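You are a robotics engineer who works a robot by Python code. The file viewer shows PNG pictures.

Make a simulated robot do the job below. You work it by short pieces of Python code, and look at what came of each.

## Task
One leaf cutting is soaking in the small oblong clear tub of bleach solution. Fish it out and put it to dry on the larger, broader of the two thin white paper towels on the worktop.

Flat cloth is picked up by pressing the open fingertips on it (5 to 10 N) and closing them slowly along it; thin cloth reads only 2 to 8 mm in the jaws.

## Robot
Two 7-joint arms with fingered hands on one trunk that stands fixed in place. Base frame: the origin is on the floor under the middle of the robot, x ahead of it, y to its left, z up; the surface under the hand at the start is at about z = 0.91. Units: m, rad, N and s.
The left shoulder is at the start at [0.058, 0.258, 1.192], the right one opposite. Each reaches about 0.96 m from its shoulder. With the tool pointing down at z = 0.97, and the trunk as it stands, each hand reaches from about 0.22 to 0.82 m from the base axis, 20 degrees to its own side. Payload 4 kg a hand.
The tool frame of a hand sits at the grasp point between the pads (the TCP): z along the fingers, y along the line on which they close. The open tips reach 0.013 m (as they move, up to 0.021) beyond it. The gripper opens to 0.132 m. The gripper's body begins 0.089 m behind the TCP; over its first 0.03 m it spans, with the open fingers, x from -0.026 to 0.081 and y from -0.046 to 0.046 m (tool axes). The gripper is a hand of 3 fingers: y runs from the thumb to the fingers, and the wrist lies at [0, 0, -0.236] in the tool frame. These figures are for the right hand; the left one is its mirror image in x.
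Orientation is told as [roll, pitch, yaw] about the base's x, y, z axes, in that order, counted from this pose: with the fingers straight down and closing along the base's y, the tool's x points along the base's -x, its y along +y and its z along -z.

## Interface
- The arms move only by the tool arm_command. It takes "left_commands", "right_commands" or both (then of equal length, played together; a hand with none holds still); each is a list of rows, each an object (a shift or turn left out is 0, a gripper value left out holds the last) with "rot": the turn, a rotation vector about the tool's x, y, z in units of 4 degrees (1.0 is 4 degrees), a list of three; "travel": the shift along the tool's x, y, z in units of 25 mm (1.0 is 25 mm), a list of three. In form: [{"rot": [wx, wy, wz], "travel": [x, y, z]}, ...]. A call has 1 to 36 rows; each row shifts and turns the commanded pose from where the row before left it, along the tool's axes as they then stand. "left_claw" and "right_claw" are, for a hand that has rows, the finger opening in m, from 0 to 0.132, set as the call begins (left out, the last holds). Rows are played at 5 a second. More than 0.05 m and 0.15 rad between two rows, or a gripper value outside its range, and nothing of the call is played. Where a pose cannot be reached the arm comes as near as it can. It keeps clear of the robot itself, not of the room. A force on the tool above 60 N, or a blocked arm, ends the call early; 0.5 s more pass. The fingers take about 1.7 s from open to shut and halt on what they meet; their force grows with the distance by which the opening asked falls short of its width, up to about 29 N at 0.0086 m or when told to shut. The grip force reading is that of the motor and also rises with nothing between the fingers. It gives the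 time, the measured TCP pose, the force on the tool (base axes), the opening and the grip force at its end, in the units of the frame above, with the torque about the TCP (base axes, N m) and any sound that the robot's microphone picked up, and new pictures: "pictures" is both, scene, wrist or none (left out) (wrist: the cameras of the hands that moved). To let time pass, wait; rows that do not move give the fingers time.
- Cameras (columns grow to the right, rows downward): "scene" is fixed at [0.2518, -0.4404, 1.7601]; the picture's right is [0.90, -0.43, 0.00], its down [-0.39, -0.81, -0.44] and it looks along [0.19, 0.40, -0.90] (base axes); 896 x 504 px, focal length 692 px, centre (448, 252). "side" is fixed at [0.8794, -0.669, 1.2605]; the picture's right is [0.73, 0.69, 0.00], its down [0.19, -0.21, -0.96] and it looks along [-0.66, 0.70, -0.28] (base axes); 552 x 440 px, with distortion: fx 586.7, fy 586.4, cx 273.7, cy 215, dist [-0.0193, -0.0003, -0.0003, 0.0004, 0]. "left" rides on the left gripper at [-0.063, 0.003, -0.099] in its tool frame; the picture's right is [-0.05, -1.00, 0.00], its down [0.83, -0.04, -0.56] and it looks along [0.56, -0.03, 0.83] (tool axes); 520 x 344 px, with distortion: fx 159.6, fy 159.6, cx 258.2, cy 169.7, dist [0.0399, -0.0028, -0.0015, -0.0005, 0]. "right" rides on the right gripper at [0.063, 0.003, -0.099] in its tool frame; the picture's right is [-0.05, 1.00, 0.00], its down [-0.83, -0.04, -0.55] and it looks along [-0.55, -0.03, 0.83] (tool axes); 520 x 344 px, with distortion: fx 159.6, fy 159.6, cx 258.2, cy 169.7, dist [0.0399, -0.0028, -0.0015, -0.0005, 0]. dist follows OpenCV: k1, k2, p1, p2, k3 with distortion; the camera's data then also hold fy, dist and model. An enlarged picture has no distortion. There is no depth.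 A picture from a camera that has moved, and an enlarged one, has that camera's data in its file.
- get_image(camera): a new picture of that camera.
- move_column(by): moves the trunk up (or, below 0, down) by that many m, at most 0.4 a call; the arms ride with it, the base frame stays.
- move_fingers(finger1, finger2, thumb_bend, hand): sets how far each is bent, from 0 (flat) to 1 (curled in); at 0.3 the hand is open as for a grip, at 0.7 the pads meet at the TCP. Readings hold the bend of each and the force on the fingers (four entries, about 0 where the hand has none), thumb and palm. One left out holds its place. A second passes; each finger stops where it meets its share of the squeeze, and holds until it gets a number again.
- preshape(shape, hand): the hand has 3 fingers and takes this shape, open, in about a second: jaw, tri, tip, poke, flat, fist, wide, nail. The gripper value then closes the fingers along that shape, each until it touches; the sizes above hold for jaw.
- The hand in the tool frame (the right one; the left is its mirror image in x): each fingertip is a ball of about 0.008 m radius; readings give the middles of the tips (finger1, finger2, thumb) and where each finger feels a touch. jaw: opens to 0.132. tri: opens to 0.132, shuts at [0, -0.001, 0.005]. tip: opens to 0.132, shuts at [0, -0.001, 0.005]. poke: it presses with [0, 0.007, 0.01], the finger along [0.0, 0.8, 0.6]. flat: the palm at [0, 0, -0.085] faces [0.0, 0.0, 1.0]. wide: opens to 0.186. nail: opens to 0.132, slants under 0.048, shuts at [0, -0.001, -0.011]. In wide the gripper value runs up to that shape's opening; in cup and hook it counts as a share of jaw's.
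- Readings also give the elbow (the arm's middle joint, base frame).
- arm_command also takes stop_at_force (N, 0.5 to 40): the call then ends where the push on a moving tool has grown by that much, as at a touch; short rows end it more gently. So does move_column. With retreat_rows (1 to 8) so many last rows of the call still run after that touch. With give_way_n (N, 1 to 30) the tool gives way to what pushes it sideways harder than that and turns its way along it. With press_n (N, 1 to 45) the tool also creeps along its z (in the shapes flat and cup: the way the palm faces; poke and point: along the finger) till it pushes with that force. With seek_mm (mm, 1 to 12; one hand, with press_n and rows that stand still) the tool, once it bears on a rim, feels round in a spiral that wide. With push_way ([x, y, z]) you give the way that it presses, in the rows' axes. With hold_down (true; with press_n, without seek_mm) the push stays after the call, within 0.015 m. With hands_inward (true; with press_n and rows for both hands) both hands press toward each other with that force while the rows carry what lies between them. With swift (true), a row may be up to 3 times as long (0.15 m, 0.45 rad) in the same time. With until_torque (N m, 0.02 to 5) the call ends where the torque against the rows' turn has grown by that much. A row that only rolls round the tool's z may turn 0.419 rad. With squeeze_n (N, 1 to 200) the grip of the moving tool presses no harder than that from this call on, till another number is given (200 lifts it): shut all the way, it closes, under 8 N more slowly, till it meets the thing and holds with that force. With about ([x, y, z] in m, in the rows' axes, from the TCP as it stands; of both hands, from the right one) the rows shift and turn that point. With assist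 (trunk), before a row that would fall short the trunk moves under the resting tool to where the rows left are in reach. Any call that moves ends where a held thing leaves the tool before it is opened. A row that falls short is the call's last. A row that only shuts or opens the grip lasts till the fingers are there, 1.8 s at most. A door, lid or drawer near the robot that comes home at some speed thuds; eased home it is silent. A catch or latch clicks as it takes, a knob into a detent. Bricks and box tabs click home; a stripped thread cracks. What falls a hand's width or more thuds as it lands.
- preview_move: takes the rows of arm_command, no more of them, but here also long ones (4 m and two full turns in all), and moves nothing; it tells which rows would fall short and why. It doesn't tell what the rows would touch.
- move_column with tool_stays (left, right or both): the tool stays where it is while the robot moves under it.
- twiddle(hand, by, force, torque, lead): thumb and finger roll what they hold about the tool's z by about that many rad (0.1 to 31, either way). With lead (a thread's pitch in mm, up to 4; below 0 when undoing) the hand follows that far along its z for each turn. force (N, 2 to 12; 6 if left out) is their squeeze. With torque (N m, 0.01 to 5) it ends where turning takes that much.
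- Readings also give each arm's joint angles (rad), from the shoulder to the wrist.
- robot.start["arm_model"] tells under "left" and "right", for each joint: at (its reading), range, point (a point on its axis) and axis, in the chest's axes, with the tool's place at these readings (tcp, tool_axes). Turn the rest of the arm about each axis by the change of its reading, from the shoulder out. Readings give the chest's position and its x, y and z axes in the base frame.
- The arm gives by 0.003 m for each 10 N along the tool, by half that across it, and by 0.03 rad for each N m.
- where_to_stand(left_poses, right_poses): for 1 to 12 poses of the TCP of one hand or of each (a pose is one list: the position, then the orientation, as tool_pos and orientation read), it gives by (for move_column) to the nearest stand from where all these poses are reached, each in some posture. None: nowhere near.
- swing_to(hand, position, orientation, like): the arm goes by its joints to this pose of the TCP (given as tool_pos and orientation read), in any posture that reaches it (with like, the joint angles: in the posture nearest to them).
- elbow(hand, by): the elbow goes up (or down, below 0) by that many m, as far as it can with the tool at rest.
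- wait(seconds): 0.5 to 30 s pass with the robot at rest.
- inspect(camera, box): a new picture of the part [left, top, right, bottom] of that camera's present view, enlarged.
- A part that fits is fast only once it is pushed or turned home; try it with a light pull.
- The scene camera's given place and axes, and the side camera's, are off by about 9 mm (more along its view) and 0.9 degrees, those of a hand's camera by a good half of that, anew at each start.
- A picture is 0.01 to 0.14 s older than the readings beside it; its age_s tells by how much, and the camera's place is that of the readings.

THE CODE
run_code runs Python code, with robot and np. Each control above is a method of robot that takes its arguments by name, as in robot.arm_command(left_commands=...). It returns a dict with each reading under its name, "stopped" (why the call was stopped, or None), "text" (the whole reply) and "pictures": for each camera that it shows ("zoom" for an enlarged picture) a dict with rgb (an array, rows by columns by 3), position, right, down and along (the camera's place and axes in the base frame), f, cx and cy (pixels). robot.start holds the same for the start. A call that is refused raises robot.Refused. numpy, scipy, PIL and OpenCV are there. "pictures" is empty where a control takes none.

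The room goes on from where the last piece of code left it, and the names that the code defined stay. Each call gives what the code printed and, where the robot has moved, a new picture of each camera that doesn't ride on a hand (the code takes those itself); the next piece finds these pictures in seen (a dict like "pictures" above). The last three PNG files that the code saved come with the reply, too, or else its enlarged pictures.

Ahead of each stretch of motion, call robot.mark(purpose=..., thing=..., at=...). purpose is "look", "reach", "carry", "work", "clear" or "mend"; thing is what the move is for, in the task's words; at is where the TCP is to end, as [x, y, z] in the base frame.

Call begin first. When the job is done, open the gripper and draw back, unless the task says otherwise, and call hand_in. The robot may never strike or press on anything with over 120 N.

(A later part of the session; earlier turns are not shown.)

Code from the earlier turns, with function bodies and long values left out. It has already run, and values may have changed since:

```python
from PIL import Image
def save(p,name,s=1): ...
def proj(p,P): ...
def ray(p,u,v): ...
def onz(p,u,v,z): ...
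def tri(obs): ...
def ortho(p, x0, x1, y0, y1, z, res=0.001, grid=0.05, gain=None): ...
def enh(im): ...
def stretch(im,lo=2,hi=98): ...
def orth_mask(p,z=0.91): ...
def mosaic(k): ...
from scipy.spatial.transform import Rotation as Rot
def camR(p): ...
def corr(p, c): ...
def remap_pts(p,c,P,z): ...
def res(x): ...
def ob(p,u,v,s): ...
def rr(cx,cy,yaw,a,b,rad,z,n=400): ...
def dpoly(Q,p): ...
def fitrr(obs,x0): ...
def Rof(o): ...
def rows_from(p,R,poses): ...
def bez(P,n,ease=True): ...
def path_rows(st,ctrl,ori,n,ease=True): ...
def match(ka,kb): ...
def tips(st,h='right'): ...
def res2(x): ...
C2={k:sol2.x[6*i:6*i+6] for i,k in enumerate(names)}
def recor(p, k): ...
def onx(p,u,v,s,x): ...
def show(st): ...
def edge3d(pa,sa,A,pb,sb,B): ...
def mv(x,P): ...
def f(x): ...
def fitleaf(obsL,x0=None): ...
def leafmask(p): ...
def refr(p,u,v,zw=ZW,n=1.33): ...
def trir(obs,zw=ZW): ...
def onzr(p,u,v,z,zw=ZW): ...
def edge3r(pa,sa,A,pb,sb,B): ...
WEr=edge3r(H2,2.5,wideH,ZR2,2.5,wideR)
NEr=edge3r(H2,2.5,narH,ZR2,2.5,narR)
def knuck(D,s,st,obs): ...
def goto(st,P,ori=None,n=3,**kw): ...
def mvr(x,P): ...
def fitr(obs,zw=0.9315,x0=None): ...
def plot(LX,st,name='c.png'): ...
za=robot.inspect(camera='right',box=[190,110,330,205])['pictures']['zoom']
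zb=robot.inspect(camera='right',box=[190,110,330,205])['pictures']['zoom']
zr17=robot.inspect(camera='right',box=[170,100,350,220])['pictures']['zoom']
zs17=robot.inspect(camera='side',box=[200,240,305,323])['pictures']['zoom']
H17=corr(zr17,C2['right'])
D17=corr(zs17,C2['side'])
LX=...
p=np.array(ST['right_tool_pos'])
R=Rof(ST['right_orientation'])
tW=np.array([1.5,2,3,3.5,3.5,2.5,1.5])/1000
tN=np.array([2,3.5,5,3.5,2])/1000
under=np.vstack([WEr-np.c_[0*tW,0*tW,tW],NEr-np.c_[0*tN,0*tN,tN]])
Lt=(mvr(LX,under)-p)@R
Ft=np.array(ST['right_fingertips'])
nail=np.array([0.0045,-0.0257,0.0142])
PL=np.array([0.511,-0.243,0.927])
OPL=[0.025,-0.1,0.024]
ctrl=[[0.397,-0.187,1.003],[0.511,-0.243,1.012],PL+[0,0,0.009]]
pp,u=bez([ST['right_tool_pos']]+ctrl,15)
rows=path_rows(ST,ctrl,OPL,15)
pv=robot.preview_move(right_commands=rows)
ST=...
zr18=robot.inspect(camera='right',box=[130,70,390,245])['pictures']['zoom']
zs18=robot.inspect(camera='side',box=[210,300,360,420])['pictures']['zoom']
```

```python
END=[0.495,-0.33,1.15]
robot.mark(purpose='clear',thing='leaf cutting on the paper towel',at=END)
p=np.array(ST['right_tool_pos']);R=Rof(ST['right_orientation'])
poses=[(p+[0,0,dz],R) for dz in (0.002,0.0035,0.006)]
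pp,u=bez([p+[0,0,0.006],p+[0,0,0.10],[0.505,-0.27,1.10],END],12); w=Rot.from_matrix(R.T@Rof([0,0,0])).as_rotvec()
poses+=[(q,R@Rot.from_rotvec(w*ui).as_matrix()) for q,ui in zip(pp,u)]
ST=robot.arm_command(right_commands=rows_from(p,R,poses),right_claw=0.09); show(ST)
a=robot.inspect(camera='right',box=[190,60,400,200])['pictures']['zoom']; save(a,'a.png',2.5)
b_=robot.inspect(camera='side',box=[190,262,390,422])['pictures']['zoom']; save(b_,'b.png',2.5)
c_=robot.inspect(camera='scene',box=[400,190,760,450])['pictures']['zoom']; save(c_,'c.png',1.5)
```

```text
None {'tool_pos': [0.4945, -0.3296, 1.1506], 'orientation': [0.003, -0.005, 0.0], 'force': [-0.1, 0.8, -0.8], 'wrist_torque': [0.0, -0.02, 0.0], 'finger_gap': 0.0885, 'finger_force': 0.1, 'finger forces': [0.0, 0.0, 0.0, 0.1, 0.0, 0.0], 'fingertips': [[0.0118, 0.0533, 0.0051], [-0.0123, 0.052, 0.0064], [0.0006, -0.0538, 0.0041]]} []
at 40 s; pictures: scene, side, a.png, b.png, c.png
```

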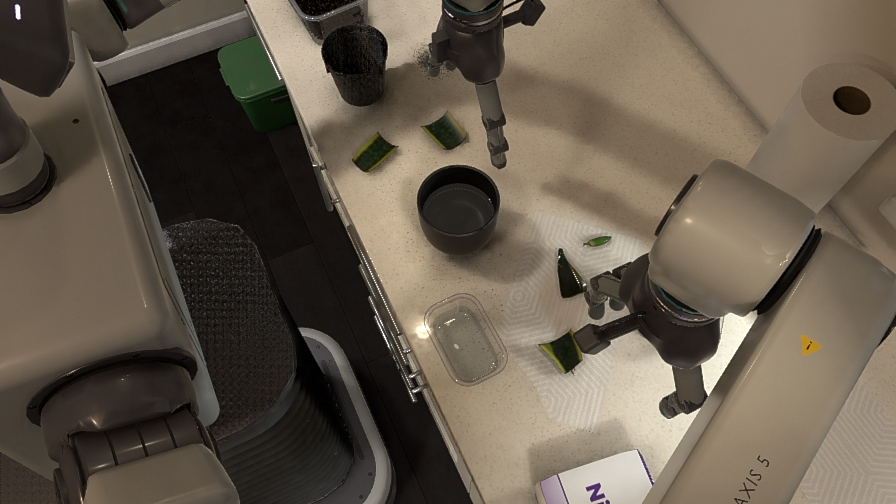

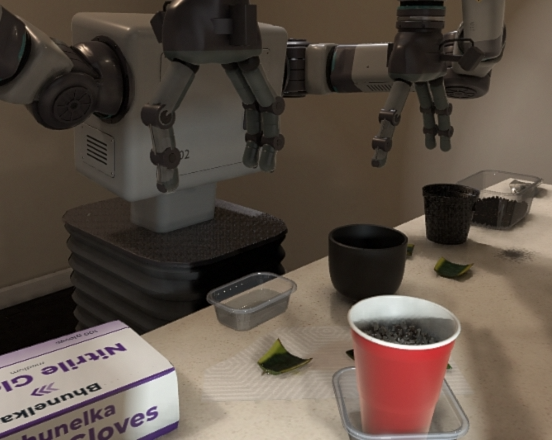

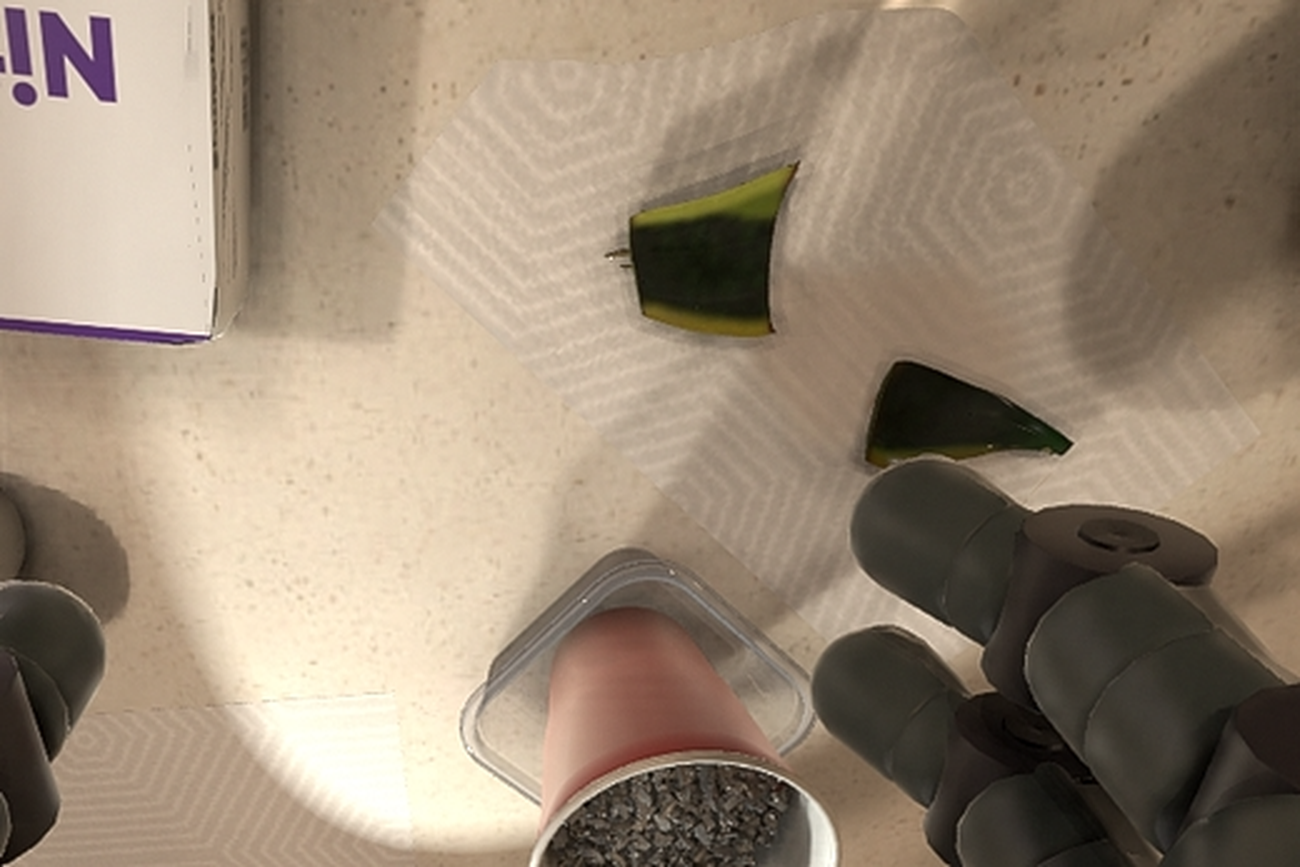

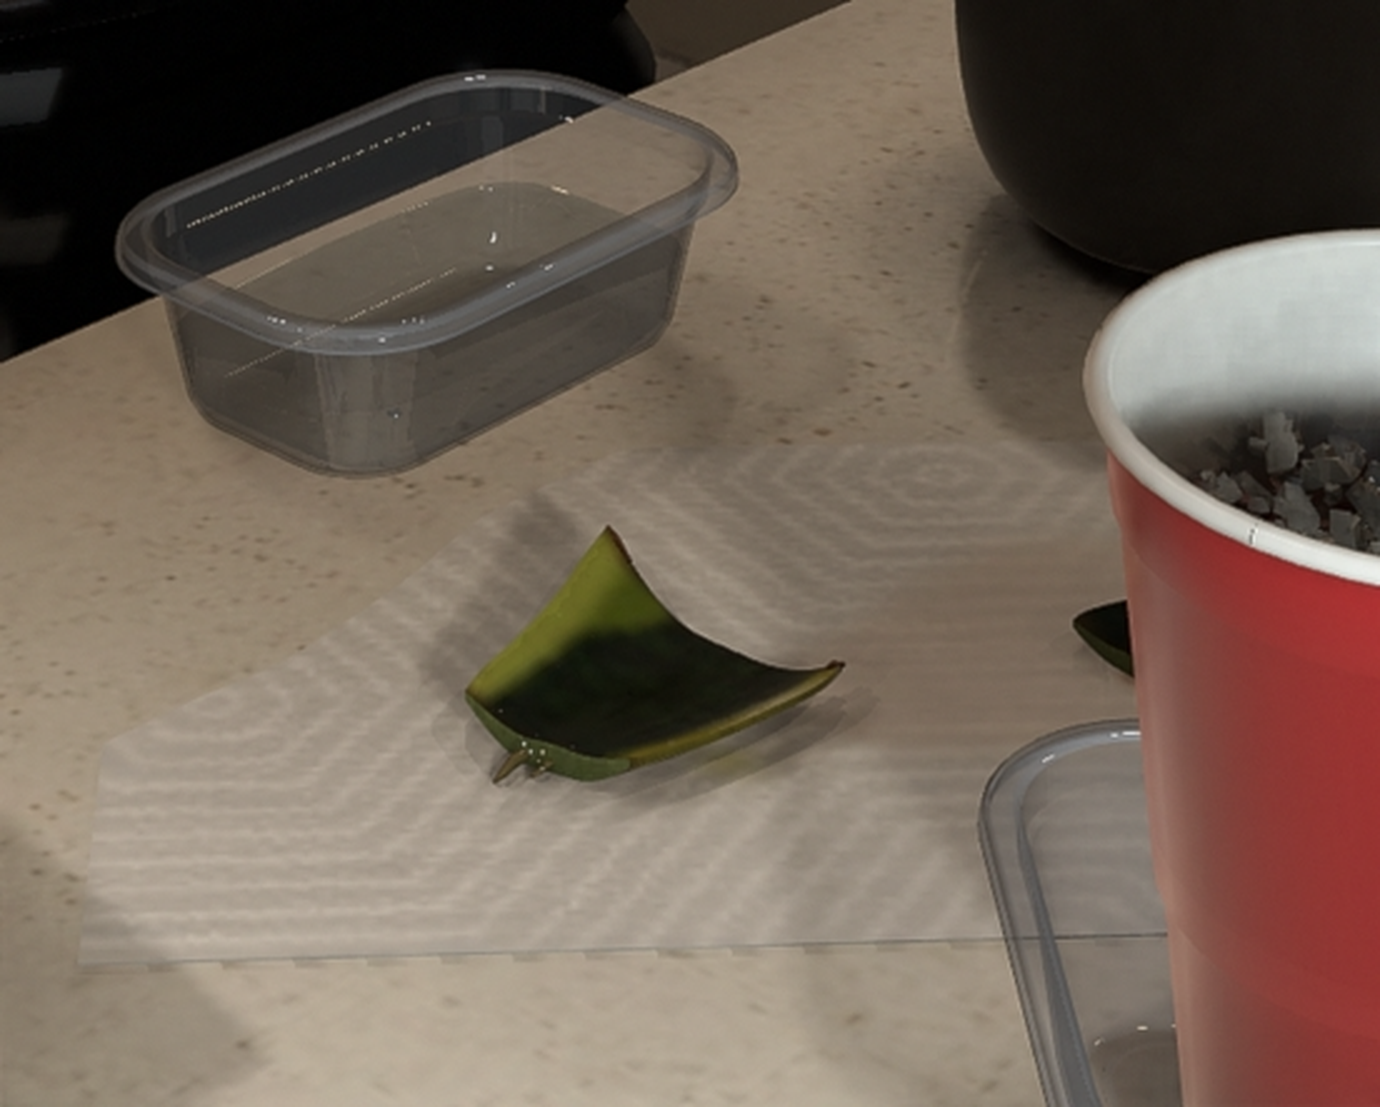

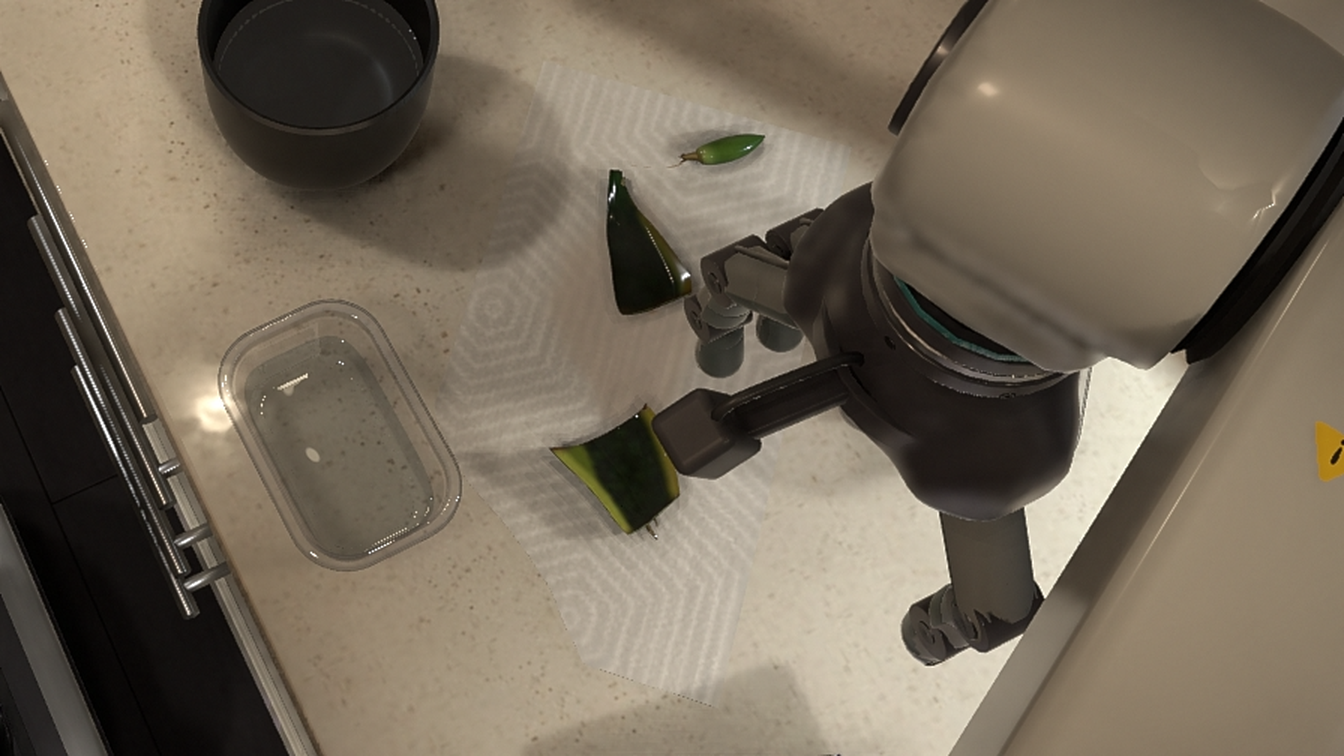

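Request:
hand_in()

```text
Handed in.
```

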